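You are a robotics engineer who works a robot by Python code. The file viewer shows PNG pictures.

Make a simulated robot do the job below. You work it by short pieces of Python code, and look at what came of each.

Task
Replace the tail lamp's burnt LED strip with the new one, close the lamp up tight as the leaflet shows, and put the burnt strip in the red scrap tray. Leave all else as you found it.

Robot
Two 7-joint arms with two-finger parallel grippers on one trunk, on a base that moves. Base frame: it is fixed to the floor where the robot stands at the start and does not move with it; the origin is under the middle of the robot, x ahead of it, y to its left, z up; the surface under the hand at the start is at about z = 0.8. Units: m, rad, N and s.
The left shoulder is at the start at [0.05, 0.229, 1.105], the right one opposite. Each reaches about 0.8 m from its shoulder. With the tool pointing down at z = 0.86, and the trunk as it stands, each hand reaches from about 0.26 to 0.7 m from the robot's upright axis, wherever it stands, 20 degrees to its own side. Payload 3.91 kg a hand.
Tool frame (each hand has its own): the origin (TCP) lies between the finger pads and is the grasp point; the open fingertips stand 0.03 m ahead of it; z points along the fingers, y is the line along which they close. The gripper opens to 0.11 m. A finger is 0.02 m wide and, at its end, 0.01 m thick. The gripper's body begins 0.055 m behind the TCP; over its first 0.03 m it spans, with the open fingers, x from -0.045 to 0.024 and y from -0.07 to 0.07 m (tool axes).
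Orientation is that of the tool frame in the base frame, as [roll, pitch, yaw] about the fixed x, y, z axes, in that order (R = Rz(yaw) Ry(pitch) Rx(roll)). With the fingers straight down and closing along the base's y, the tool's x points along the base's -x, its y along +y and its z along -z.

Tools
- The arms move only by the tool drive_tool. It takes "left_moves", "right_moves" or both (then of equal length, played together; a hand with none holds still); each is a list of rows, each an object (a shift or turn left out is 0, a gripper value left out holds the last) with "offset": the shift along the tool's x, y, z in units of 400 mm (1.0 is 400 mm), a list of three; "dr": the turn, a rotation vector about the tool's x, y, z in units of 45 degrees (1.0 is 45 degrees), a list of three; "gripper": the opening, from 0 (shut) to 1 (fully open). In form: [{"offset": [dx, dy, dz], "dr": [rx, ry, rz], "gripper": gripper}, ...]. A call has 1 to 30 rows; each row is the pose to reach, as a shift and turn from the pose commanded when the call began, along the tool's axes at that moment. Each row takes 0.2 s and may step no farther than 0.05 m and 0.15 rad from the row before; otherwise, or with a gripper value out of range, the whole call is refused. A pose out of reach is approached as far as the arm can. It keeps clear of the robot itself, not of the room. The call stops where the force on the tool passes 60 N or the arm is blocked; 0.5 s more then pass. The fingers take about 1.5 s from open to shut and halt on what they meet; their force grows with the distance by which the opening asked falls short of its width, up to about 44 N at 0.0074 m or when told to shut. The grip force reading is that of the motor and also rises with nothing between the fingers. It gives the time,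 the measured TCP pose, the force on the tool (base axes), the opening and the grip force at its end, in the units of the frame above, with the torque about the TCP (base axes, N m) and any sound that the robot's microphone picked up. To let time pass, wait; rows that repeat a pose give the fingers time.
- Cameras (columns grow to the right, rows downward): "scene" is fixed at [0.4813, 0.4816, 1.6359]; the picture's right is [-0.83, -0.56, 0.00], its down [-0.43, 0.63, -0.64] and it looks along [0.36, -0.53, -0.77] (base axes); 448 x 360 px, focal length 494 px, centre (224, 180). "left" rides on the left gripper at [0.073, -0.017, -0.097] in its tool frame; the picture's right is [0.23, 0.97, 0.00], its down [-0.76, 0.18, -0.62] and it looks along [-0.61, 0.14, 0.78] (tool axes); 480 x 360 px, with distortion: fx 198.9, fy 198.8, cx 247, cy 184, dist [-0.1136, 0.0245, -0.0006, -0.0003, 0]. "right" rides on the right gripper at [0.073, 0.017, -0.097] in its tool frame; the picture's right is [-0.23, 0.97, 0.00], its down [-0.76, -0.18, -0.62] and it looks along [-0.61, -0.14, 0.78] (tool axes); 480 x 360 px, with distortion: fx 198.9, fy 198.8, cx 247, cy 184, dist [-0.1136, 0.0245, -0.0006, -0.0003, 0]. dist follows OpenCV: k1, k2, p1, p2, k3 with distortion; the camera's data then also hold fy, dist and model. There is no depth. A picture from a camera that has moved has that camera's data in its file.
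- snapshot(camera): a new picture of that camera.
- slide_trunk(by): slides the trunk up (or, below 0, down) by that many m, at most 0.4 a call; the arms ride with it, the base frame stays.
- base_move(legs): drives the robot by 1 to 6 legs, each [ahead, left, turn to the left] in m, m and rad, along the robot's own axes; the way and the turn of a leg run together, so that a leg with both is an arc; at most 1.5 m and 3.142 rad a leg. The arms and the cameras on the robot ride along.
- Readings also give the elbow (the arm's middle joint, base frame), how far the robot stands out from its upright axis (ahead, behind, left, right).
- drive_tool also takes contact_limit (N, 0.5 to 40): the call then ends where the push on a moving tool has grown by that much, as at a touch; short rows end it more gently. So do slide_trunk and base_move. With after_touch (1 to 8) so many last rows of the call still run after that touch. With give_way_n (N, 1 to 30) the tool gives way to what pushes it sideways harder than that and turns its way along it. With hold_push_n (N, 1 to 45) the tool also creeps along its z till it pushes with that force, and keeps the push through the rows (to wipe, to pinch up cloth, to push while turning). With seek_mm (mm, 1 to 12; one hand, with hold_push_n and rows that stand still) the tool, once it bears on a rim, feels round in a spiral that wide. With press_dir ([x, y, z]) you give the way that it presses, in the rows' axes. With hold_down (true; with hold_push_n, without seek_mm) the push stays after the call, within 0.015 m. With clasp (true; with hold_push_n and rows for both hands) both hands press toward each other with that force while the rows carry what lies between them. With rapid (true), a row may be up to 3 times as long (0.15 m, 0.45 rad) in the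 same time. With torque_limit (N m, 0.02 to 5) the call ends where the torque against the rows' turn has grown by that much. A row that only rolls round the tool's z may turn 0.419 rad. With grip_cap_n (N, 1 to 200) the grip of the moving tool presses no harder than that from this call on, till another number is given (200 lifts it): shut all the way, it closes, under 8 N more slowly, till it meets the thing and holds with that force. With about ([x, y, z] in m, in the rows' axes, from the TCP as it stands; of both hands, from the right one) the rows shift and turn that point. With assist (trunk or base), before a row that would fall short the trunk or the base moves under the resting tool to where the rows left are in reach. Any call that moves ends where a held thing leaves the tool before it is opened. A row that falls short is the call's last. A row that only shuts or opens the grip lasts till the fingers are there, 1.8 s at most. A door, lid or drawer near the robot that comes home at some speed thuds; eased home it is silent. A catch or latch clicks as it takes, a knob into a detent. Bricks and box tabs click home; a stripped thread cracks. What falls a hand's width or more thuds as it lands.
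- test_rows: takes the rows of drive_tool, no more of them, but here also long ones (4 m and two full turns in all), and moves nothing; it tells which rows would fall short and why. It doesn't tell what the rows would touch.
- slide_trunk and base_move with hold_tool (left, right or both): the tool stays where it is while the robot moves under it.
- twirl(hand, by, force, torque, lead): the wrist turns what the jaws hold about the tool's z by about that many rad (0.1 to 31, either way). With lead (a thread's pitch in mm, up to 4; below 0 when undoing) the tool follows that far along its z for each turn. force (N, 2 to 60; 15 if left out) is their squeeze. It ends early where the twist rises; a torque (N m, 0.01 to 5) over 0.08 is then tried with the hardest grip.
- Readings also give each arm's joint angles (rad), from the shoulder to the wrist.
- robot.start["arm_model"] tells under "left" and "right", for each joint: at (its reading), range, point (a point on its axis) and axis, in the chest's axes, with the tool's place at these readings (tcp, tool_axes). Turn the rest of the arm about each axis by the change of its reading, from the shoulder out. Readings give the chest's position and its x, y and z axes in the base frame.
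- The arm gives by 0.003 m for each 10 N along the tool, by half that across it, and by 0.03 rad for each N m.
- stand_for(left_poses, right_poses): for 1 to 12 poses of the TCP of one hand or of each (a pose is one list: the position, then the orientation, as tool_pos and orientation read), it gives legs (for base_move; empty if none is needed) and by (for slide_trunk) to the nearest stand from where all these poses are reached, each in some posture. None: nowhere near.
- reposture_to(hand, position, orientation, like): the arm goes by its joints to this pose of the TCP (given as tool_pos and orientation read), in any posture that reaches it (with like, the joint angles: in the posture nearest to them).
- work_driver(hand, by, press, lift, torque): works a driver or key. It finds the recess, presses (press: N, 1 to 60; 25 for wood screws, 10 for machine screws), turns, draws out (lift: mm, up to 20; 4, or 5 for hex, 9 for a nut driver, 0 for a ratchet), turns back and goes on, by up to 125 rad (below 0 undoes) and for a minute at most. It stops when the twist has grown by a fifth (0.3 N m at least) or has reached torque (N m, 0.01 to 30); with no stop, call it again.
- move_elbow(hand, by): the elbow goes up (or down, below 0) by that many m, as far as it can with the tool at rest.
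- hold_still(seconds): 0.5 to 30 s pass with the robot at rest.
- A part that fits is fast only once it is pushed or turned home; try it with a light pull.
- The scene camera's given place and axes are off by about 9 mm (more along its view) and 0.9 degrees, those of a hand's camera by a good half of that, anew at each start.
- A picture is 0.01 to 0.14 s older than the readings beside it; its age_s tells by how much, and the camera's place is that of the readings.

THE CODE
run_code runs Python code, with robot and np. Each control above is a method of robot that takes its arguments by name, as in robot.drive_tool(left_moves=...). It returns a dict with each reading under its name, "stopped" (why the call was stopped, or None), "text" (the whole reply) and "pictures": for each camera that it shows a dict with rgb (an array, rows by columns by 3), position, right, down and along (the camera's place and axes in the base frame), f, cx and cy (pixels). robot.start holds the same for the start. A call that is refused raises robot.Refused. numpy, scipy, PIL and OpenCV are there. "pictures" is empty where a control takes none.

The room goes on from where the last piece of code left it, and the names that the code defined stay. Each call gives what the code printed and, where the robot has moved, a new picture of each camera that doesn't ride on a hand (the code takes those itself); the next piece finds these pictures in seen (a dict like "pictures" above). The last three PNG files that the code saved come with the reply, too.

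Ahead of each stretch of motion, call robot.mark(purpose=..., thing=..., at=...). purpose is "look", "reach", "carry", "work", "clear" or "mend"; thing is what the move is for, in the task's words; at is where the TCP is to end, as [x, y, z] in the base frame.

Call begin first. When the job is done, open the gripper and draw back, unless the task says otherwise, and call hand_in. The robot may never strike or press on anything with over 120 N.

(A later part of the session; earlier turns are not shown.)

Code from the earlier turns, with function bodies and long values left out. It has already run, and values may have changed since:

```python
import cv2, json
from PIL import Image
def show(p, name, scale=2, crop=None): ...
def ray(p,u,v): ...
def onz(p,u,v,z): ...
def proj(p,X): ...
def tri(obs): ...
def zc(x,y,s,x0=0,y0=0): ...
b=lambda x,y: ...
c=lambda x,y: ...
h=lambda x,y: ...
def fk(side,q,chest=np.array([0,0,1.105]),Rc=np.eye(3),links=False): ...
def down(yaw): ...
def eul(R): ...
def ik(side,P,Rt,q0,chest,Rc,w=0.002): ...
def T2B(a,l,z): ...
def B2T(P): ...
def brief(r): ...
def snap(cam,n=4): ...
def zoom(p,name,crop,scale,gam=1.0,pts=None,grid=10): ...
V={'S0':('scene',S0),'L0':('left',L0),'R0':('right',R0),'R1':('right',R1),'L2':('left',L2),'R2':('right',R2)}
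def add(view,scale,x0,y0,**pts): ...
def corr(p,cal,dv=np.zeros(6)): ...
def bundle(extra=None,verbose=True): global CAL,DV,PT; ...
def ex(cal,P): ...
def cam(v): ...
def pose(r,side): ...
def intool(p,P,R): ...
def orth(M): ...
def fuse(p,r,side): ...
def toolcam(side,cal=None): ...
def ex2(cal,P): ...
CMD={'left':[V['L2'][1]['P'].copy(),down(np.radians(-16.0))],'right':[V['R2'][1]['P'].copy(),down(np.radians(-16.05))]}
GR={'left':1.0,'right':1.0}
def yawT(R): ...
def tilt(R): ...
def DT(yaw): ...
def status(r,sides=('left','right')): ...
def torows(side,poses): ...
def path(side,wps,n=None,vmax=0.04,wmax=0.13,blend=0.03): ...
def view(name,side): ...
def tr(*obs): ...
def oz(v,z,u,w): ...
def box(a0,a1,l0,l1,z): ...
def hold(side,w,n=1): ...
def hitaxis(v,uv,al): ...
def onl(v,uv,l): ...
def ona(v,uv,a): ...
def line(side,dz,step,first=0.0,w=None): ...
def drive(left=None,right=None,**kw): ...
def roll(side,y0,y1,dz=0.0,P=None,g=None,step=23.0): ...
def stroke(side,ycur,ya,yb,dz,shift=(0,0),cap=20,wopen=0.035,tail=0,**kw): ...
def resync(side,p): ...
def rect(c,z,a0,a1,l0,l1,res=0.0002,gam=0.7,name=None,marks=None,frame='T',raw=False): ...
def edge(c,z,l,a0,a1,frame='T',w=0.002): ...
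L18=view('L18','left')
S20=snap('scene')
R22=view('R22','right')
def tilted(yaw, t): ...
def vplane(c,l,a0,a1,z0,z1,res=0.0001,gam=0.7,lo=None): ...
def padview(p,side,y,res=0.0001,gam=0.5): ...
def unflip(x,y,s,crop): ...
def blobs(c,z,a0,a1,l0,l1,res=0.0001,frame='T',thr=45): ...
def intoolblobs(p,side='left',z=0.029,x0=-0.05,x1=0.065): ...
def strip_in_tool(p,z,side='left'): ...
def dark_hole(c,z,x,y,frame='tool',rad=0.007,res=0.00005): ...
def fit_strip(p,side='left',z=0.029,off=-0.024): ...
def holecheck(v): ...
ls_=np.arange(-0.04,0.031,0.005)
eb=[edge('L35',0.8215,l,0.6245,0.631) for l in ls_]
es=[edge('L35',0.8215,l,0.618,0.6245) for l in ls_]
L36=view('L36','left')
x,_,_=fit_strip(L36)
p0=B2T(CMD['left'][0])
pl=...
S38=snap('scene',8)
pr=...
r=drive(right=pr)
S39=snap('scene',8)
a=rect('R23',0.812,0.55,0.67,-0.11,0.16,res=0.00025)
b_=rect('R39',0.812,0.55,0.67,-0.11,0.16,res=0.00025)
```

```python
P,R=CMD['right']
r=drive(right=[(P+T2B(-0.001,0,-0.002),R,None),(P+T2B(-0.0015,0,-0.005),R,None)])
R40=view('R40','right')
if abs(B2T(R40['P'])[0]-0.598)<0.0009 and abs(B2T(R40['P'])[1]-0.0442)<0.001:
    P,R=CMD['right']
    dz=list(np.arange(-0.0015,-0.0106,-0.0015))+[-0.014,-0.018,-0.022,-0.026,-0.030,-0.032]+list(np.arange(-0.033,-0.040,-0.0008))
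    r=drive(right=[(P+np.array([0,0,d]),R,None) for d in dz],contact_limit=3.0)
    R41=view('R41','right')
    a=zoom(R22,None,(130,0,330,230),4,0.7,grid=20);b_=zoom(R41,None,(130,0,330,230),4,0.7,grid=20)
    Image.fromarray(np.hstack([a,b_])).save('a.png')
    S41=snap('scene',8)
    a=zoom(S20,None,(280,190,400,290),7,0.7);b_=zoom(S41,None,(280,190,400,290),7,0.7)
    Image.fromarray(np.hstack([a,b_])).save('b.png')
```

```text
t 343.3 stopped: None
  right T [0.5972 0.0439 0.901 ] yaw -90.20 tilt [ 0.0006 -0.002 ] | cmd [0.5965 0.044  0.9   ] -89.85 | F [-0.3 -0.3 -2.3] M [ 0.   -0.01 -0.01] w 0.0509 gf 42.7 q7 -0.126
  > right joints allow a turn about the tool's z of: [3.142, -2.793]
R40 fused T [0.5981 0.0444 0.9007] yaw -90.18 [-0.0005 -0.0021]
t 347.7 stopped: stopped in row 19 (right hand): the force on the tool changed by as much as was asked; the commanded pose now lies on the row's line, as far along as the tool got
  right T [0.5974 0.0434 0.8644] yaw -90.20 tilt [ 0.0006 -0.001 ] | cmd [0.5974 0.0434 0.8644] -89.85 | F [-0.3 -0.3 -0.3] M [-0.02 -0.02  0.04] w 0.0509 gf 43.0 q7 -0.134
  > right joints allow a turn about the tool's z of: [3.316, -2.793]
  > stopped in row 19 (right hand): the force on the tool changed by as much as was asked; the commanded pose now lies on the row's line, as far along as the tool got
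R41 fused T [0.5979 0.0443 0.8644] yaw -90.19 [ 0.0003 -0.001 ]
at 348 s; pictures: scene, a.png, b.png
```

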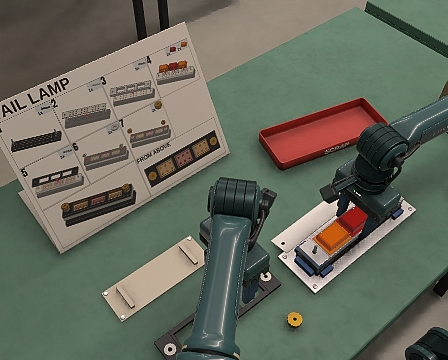

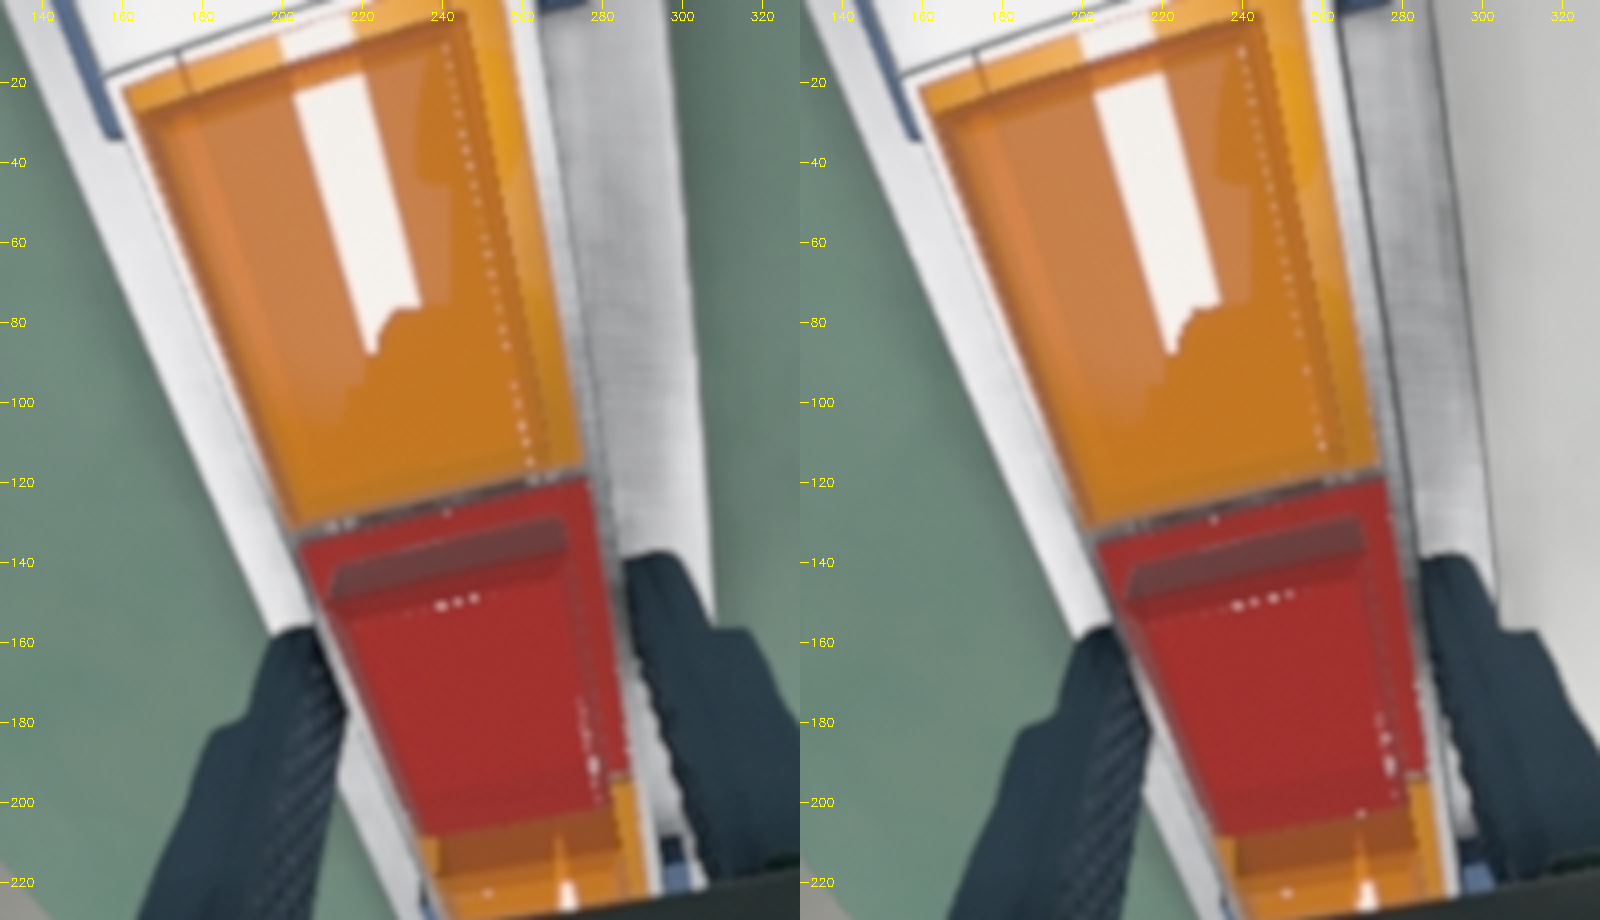

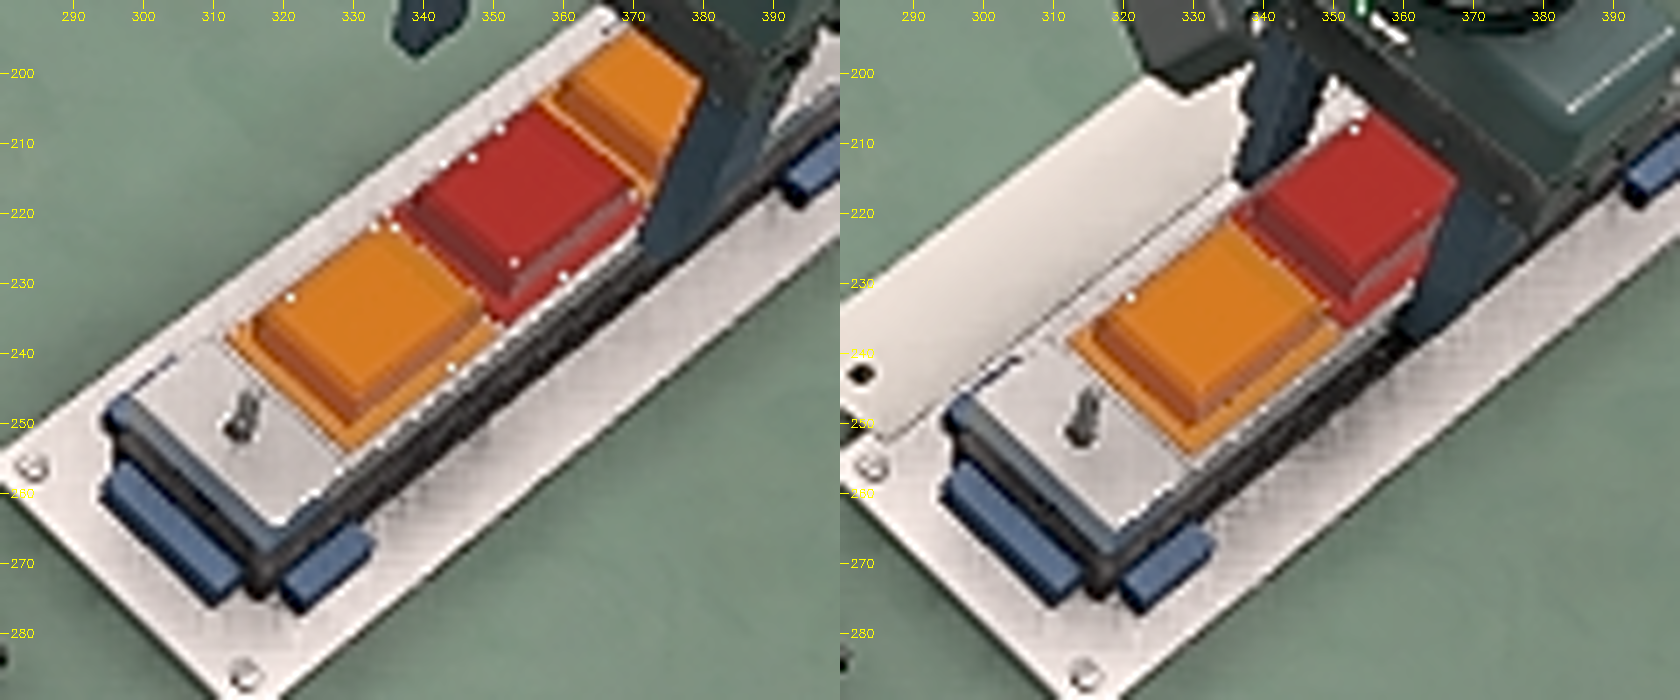

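```python
robot.mark(purpose='clear',thing='reflector with lenses',at=list(T2B(0.53,-0.214,0.875)))
pr=hold('right',0.064,1); GR['right']=0.064/0.11
p0=B2T(CMD['right'][0])
pr+=path('right',[((p0[0],p0[1],0.915),None,0.064),((0.585,-0.05,0.93),None,0.055),((0.535,-0.2,0.91),None,0.044),((0.53,-0.214,0.865),None,0.044)],n=15,blend=0.02)
r=drive(right=pr)
S42=snap('scene',8); V['S42']=('scene',S42)
robot.mark(purpose='reach',thing='bezel with washers',at=list(T2B(0.6295,0.322,0.8315)))
pl=path('left',[((0.6294,0.3215,0.8318),DT(89.8),0.066)],n=7)
pl+=[(pl[-1][0],pl[-1][1],0.0)]*2
r=drive(left=pl,grip_cap_n=20)
L43=view('L43','left'); R43=view('R43','right')
zoom(L43,'a.png',(170,0,430,230),5,0.7,grid=20)
zoom(S42,'b.png',(270,160,430,300),8,0.6)
zoom(R43,'c.png',(190,80,320,190),8,0.7)
```

```text
t 351.5 stopped: None
  right T [ 0.5293 -0.2135  0.8672] yaw -90.03 tilt [-0.0016 -0.006 ] | cmd [ 0.53  -0.214  0.865] -89.85 | F [-0.2  0.   0. ] M [ 0.02  0.01 -0.01] w 0.0446 gf 0.1 q7 -0.52
  > right joints allow a turn about the tool's z of: [3.491, -2.443]
t 354.2 stopped: None
  left T [0.6294 0.3217 0.8314] yaw 90.06 tilt [-0.0066 -0.002 ] | cmd [0.6294 0.3215 0.8318] 89.80 | F [-0.5  0.3  0.3] M [0.02 0.01 0.  ] w 0.0553 gf 16.8 q7 -0.75
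  > left_mean force: [0.23, -0.26, -0.08]
  > right_mean force: [0.14, -0.28, -0.3]
  > left joints allow a turn about the tool's z of: [2.269, -3.84]
L43 fused T [0.6297 0.3224 0.8318] yaw 90.06 [-0.0053 -0.002 ]
R43 fused T [ 0.5297 -0.2138  0.8667] yaw -90.05 [ 0.0011 -0.0072]
at 354 s; pictures: scene, a.png, b.png, c.png
```

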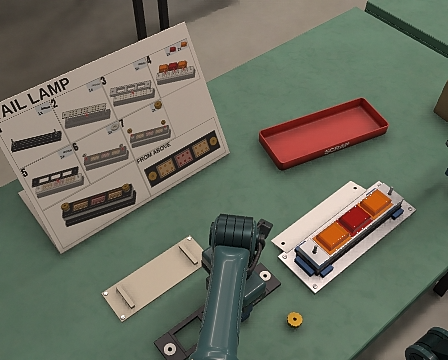

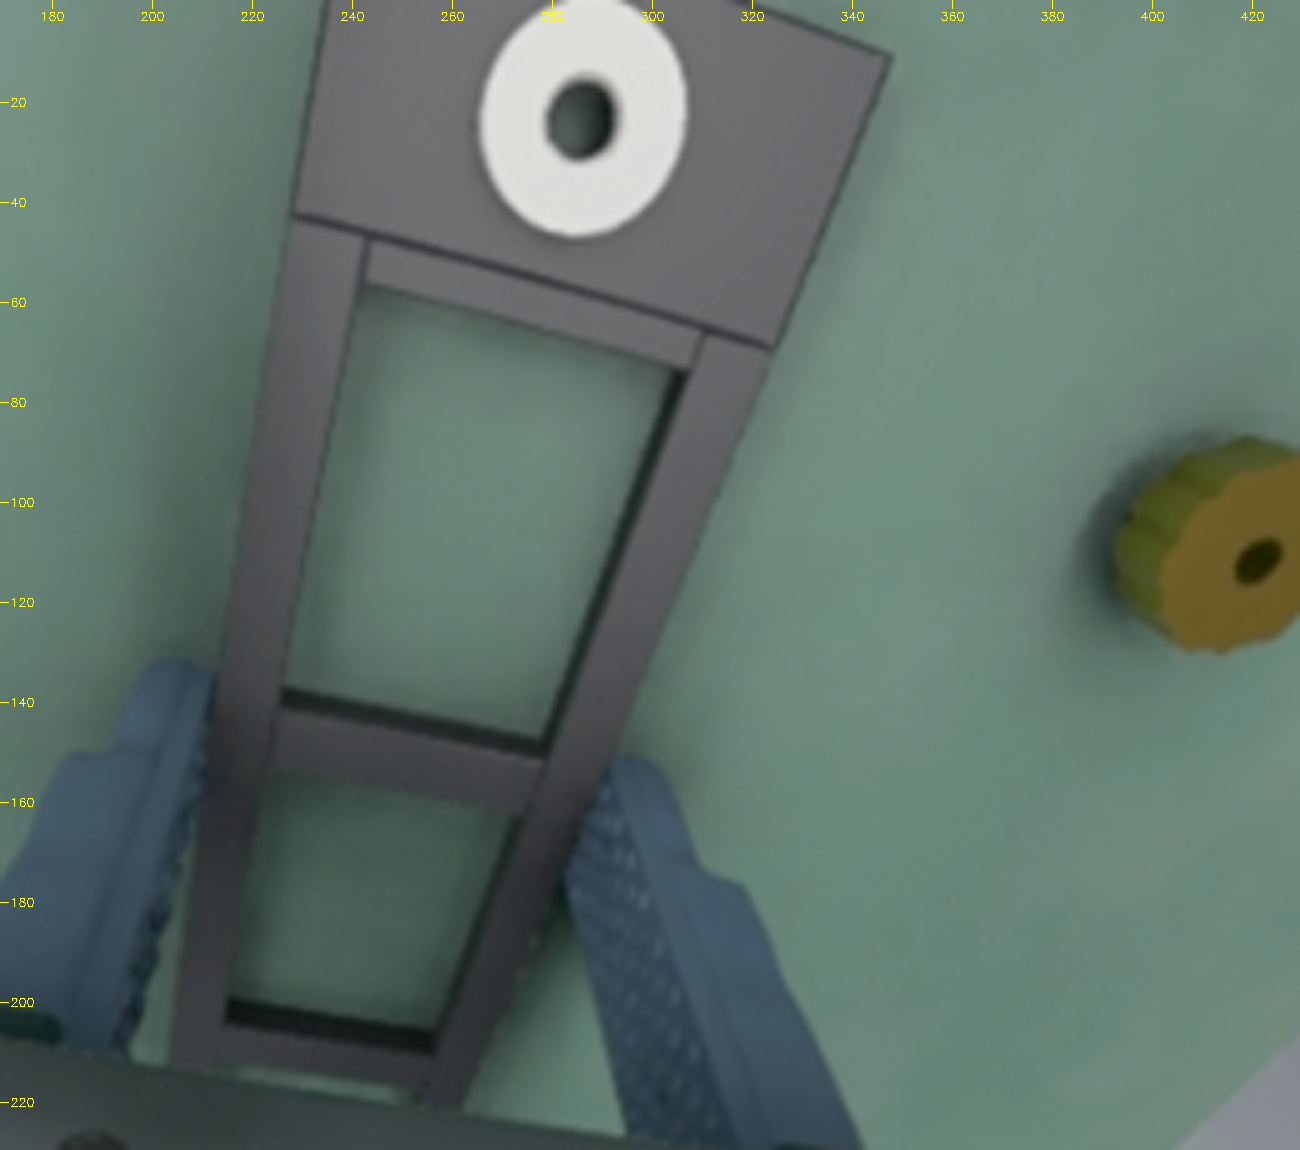

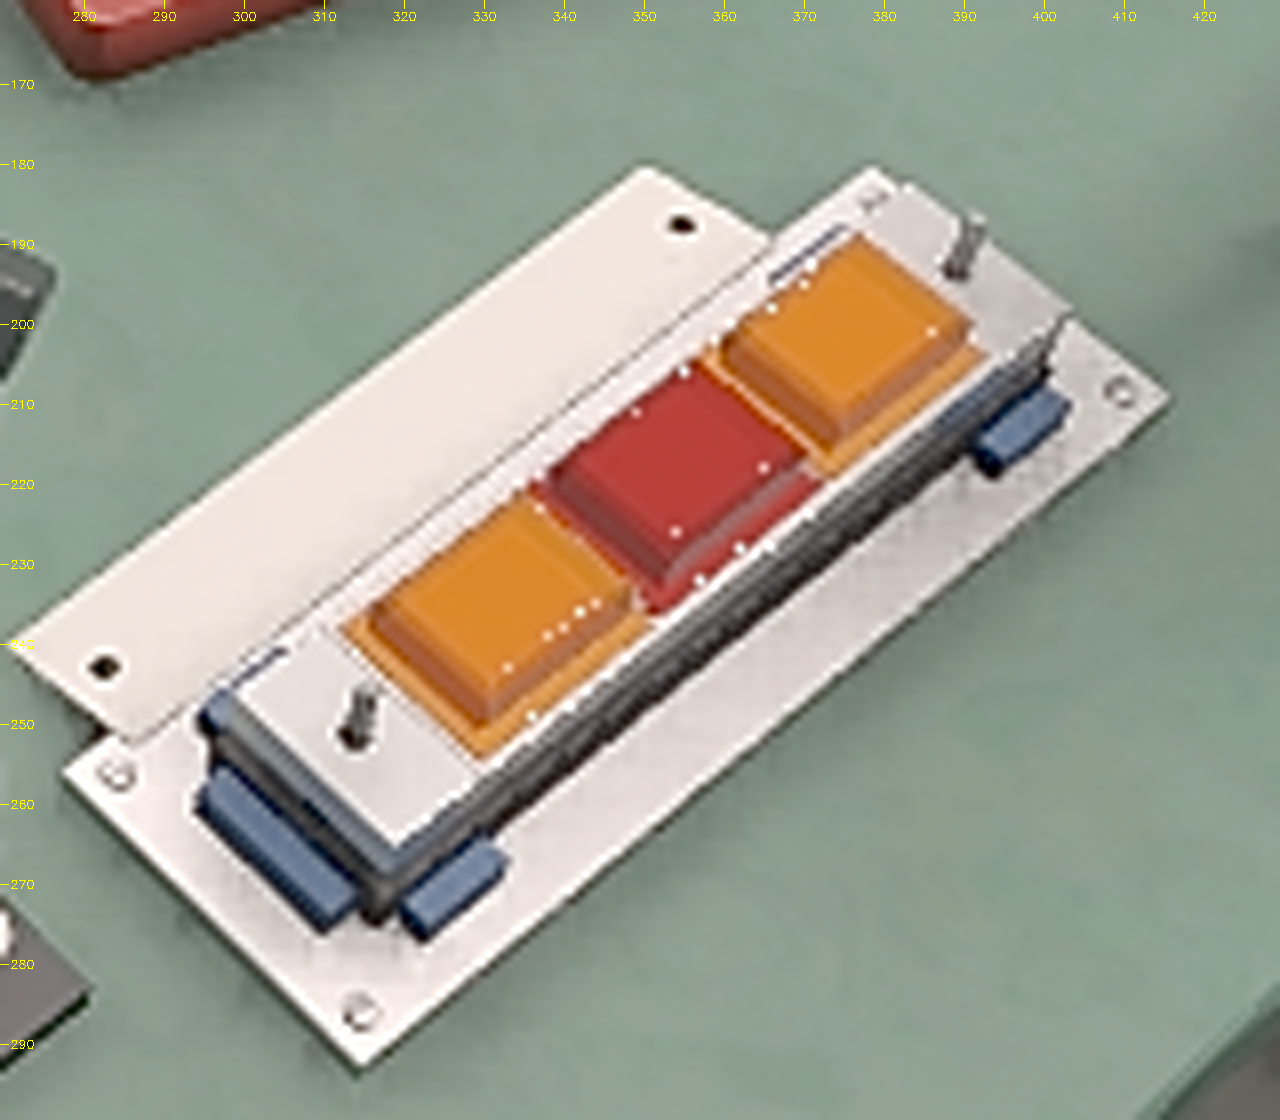

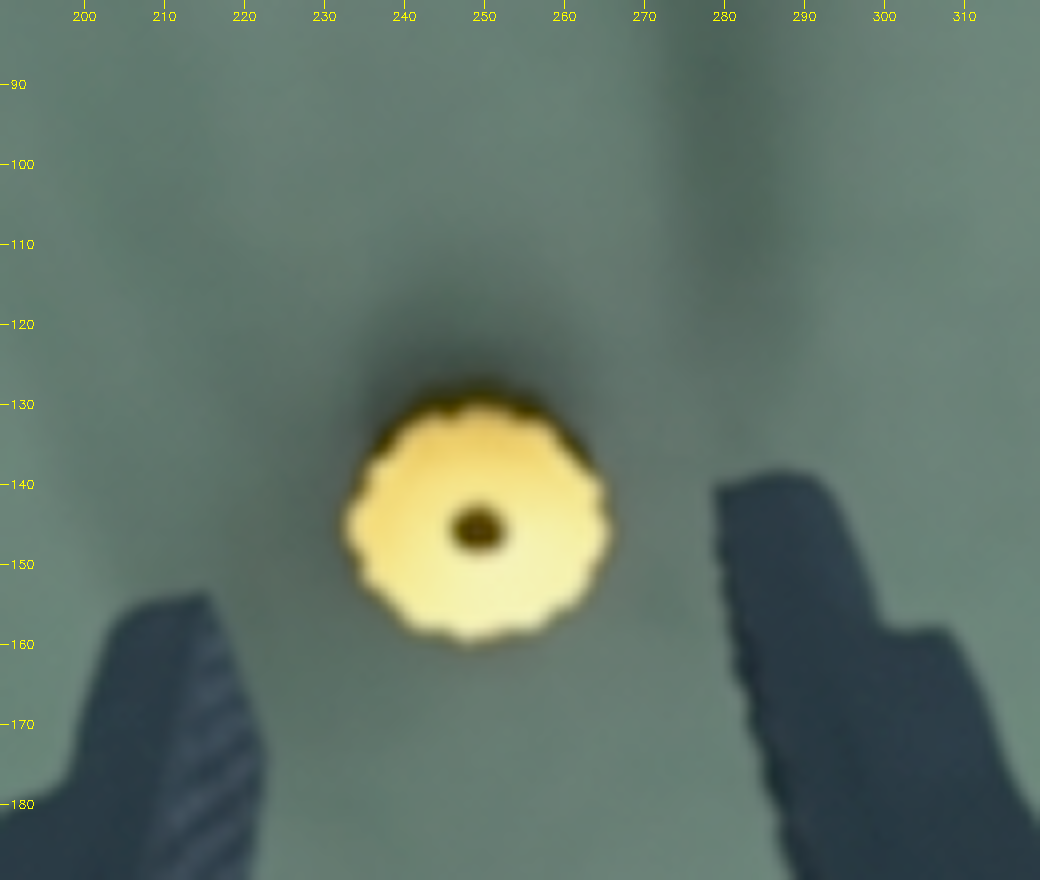

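```python
def tcam(p,side='left'): return toolcam(side)|{'rgb':p['rgb']}
zb=0.0262
for p,nm in ((L18,'L18'),(L43,'L43')):
    tc=tcam(p); out=[]
    for x in (0.02,0.04,0.06,0.075):
        im,As,ls=rect(tc,zb,x-0.002,x+0.002,-0.034,0.034,res=0.0001,raw=True,frame='tool')
        g=cv2.GaussianBlur(im.astype(np.float32),(0,0),3).mean(0); d=np.linalg.norm(np.gradient(g,axis=0),axis=1)
        i0=np.argmax(d[:110]); i1=len(d)-110+np.argmax(d[-110:]); out.append((round((ls[i0]+ls[i1])/2,4),round(ls[i0]-ls[i1],4)))
    print(nm,out)
hx,dia=dark_hole(tcam(L43),0.0245,0.0805,0,rad=0.006); print(hx,dia)
robot.mark(purpose='carry',thing='bezel with washers',at=list(T2B(0.598,0.017,0.879)))
pl=path('left',[((0.6294,0.3215,0.885),None,None),((0.622,0.27,0.912),None,None),((0.5985,0.04,0.912),None,None),((0.598,-0.0635+hx[0],0.904),None,None)],vmax=0.022,blend=0.02)
print(len(pl))
r=drive(left=pl)
L44=view('L44','left'); print(dark_hole(tcam(L44),0.0245,hx[0],0,rad=0.006) if False else '')
Image.fromarray(np.hstack([rect(tcam(p),0.0245,hx[0]-0.012,hx[0]+0.012,-0.012,0.012,res=0.00004,frame='tool',gam=0.8,marks=[hx]) for p in (L43,L44)])).save('a.png')
zoom(L44,'b.png',(170,0,430,230),5,0.7,grid=20)
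S44=snap('scene',8); zoom(S44,'c.png',(280,160,420,290),8,0.6)
```

```text
L18 [(np.float64(0.0004), np.float64(0.0568)), (np.float64(0.0003), np.float64(0.0568)), (np.float64(0.0003), np.float64(0.057)), (np.float64(0.0002), np.float64(0.0569))]
L43 [(np.float64(0.0), np.float64(0.0565)), (np.float64(0.0), np.float64(0.0565)), (np.float64(0.0), np.float64(0.0565)), (np.float64(0.0006), np.float64(0.0556))]
[ 0.0807 -0.0007] 0.007253073478849853
23
t 359.1 stopped: None
  left T [0.5989 0.0187 0.905 ] yaw 90.06 tilt [-0.0066 -0.002 ] | cmd [0.598  0.0172 0.904 ] 89.80 | F [-0.2  0.2 -0.1] M [-0.03  0.03  0.01] w 0.0553 gf 16.6 q7 -0.127
  > left joints allow a turn about the tool's z of: [2.793, -3.142]
L44 fused T [0.5993 0.0182 0.9055] yaw 90.05 [-0.0057 -0.0023]
at 359 s; pictures: scene, a.png, b.png, c.png
```

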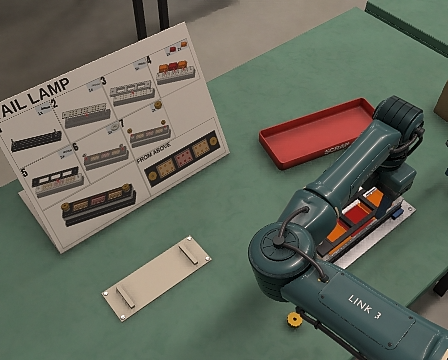

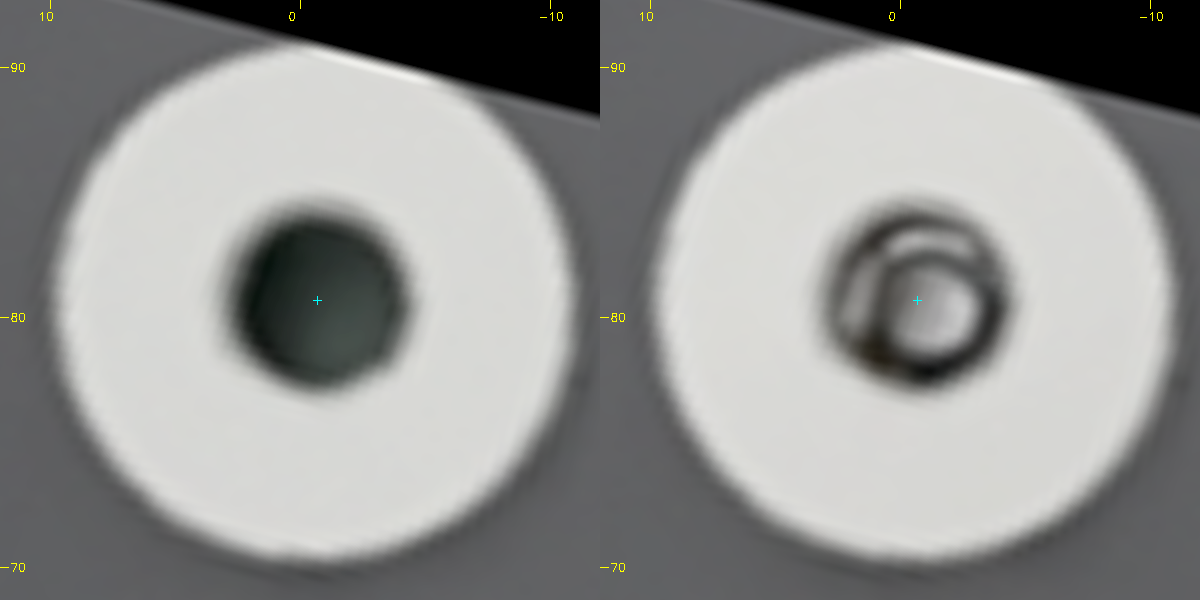

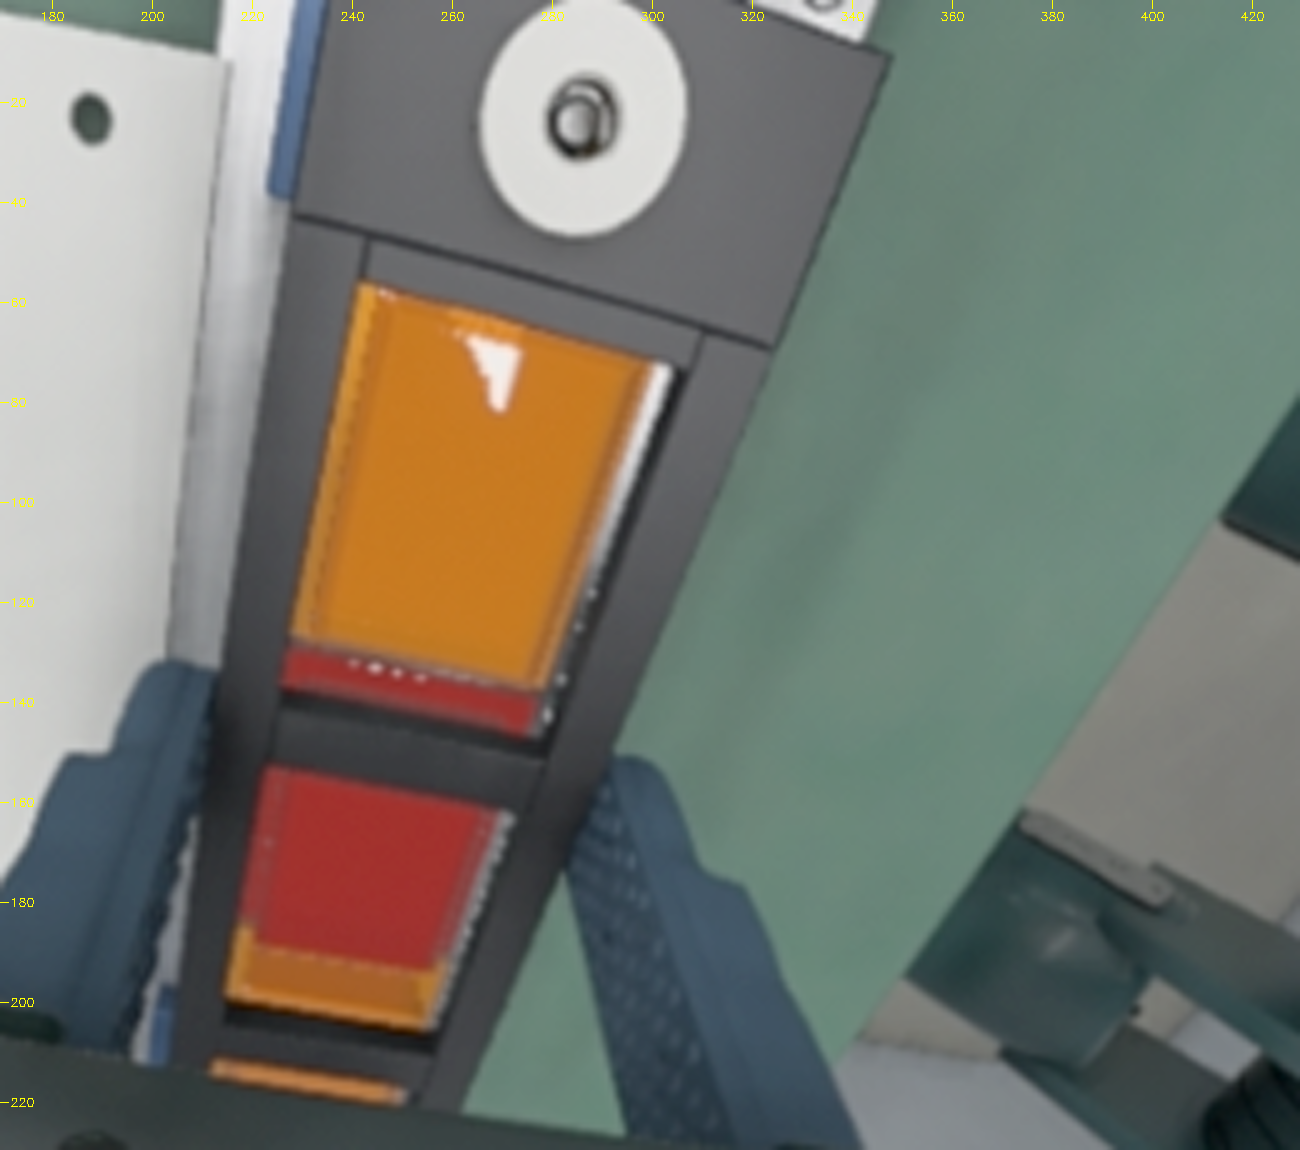

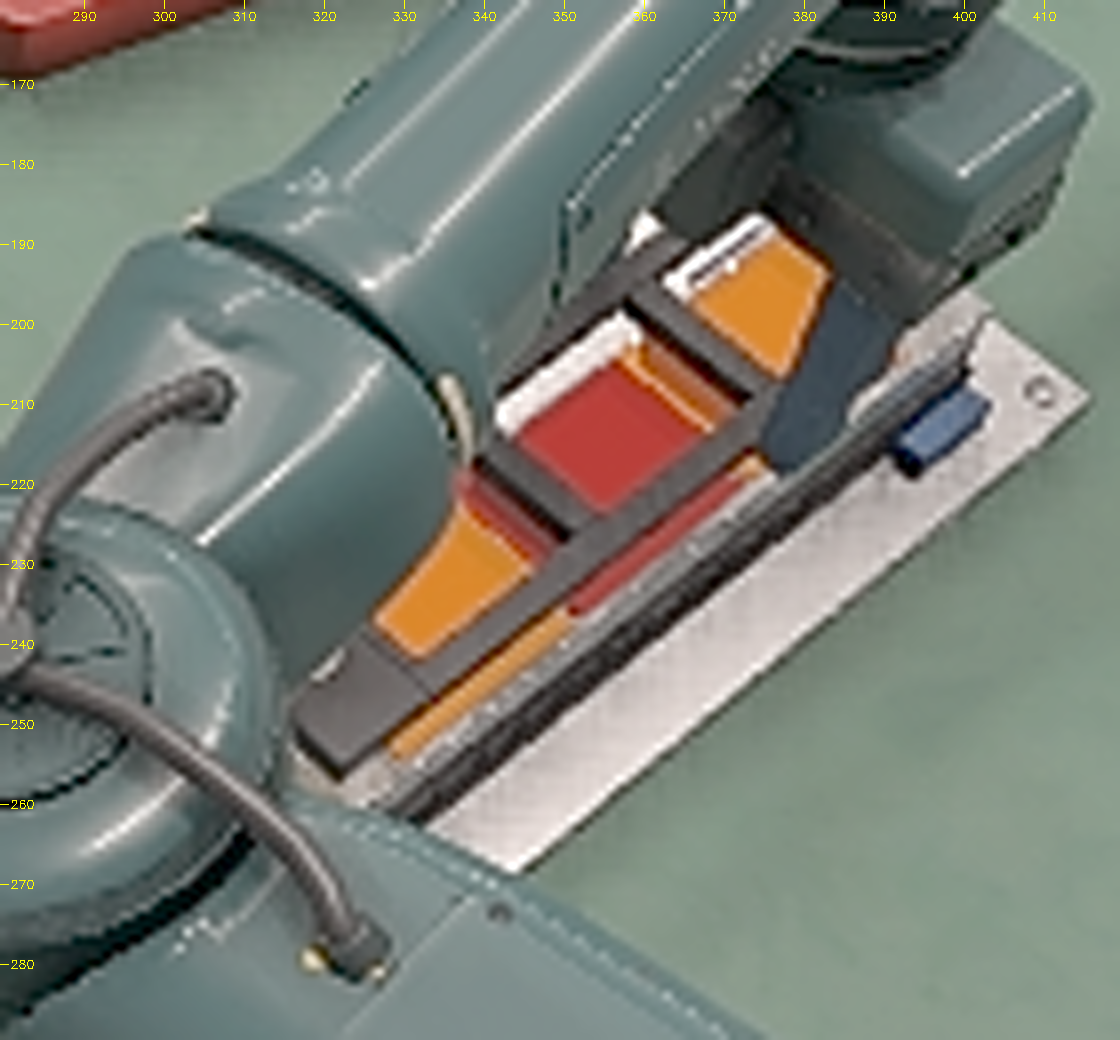

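```python
P,R=CMD['left']
r=drive(left=[(P+T2B(-0.0007,-0.0003,-0.002),R,None),(P+T2B(-0.001,-0.0004,-0.0045),R,None),(P+T2B(-0.001,-0.0004,-0.006),R,None)])
L45=view('L45','left')
zt=B2T(L45['P'])[2]-0.866; print(zt)
Image.fromarray(np.hstack([rect(tcam(L45),z,hx[0]-0.012,hx[0]+0.012,-0.012,0.012,res=0.00004,frame='tool',gam=0.8,marks=[(0.0807,-0.0003)]) for z in (0.0245,zt)])).save('a.png')
```

```text
t 360.0 stopped: None
  left T [0.5972 0.0171 0.8987] yaw 90.00 tilt [-0.0066 -0.002 ] | cmd [0.597  0.0168 0.898 ] 89.80 | F [0.1 0.  0.2] M [-0.01  0.03 -0.03] w 0.0553 gf 17.2 q7 -0.124
  > left joints allow a turn about the tool's z of: [2.793, -3.142]
L45 fused T [0.5976 0.0171 0.8994] yaw 89.98 [-0.0063 -0.0022]
0.03344132717089854
at 360 s; pictures: scene, a.png
```

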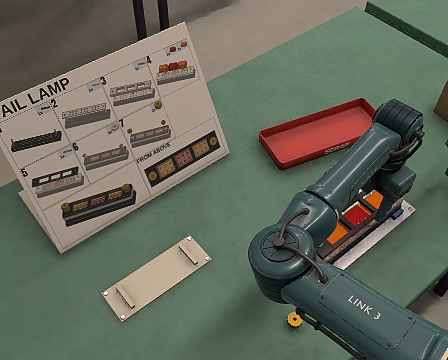

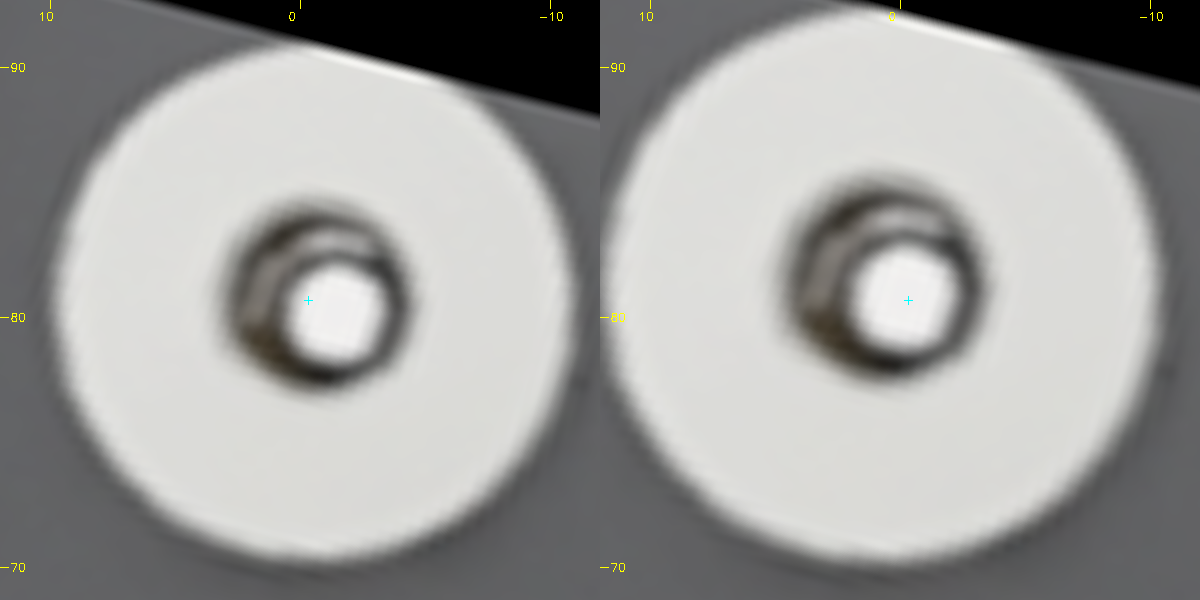

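```python
r=drive(left=line('left',-0.025,0.001),contact_limit=2.5)
L46=view('L46','left')
zoom(L46,'b.png',(170,0,430,230),5,0.7,grid=20)
S46=snap('scene',8); zoom(S46,'c.png',(280,160,420,290),8,0.6)
```

```text
t 364.9 stopped: stopped in row 22 (left hand): the force on the tool changed by as much as was asked; the commanded pose now lies on the row's line, as far along as the tool got
  left T [0.5981 0.0172 0.8797] yaw 90.00 tilt [-0.0066 -0.002 ] | cmd [0.5981 0.0172 0.8797] 89.80 | F [ 1.  -0.5 -0.8] M [-0.02  0.03  0.  ] w 0.0553 gf 17.0 q7 -0.133
  > left joints allow a turn about the tool's z of: [2.793, -3.142]
  > stopped in row 22 (left hand): the force on the tool changed by as much as was asked; the commanded pose now lies on the row's line, as far along as the tool got
L46 fused T [0.5983 0.0171 0.8802] yaw 89.97 [-0.0064 -0.0022]
at 365 s; pictures: scene, b.png, c.png
```

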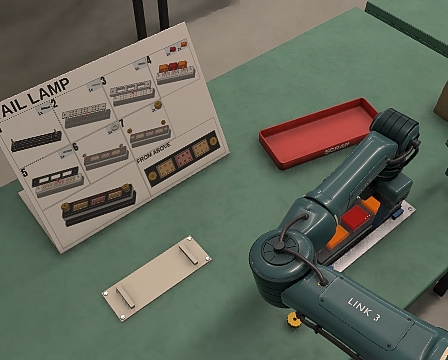

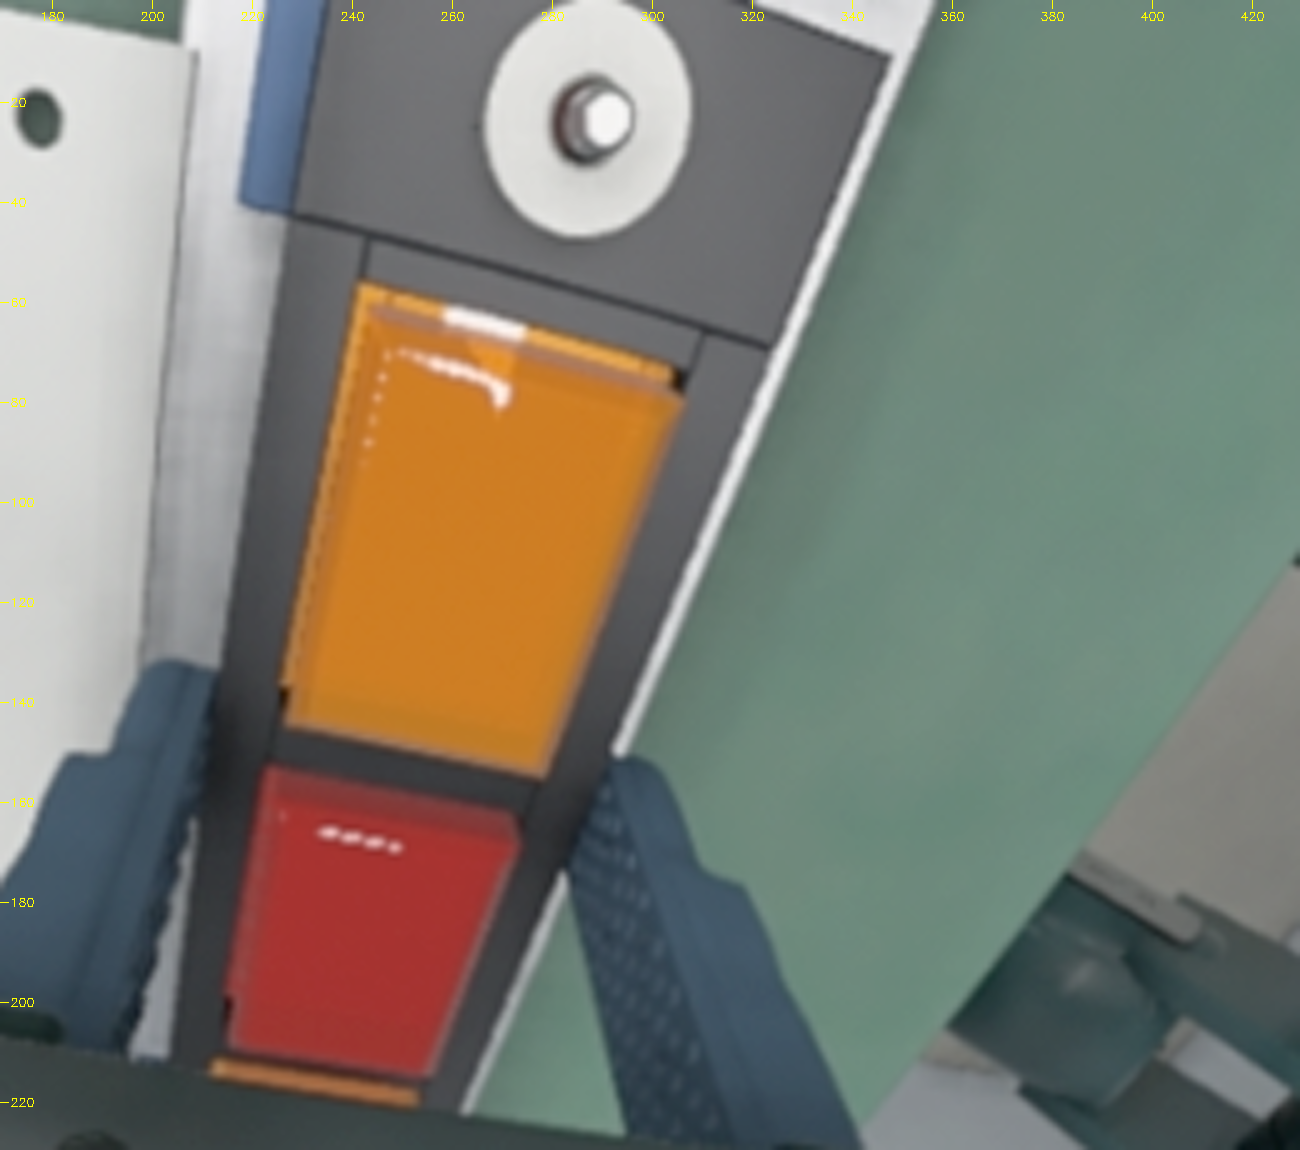

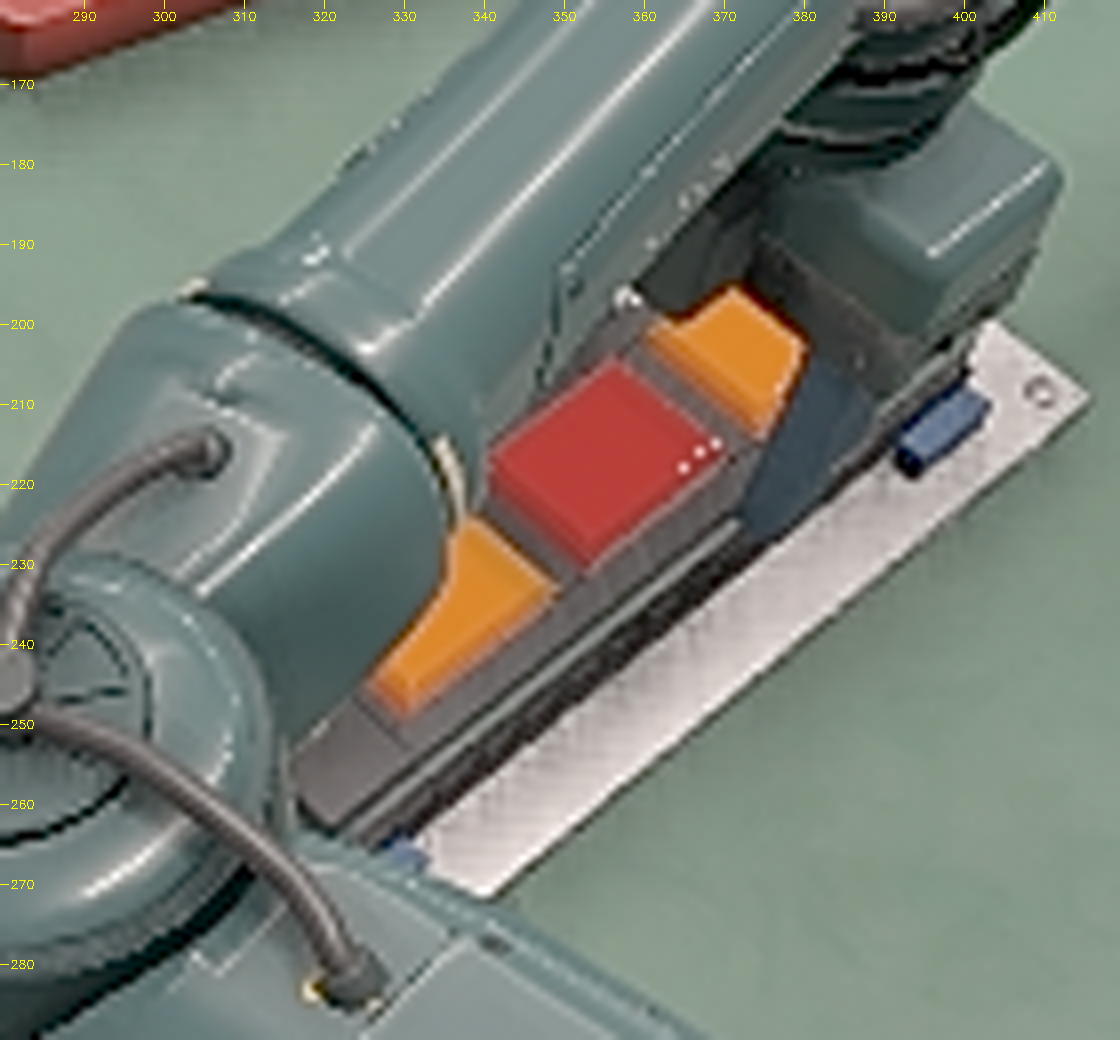

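```python
robot.mark(purpose='clear',thing='bezel',at=list(T2B(0.56,0.225,0.925)))
pl=hold('left',0.068,1); GR['left']=0.068/0.11
p0=B2T(CMD['left'][0])
pl+=path('left',[((p0[0],p0[1],0.922),None,0.068),((0.59,0.11,0.935),DT(95),0.055),((0.565,0.22,0.925),DT(110),0.044)],n=12,blend=0.02)
r=drive(left=pl)
L47=view('L47','left'); S47=snap('scene',8); V['S47']=('scene',S47)
zoom(L47,'a.png',(100,0,340,180),5,0.7,grid=20)
zoom(S47,'c.png',(280,160,420,290),8,0.6)
rect('L47',0.866,0.575,0.62,0.13,0.175,res=0.00006,name='b.png',gam=0.8)
```

```text
t 368.5 stopped: None
  left T [0.5651 0.2204 0.9251] yaw 110.23 tilt [ 0.0003 -0.0084] | cmd [0.565 0.22  0.925] 110.00 | F [ 0.  -0.1 -0.4] M [ 0.01 -0.03 -0.01] w 0.0448 gf 0.0 q7 0.044
  > left joints allow a turn about the tool's z of: [2.967, -2.967]
L47 fused T [0.5658 0.2205 0.9252] yaw 110.27 [-0.0004 -0.0072]
at 368 s; pictures: scene, a.png, c.png, b.png
```

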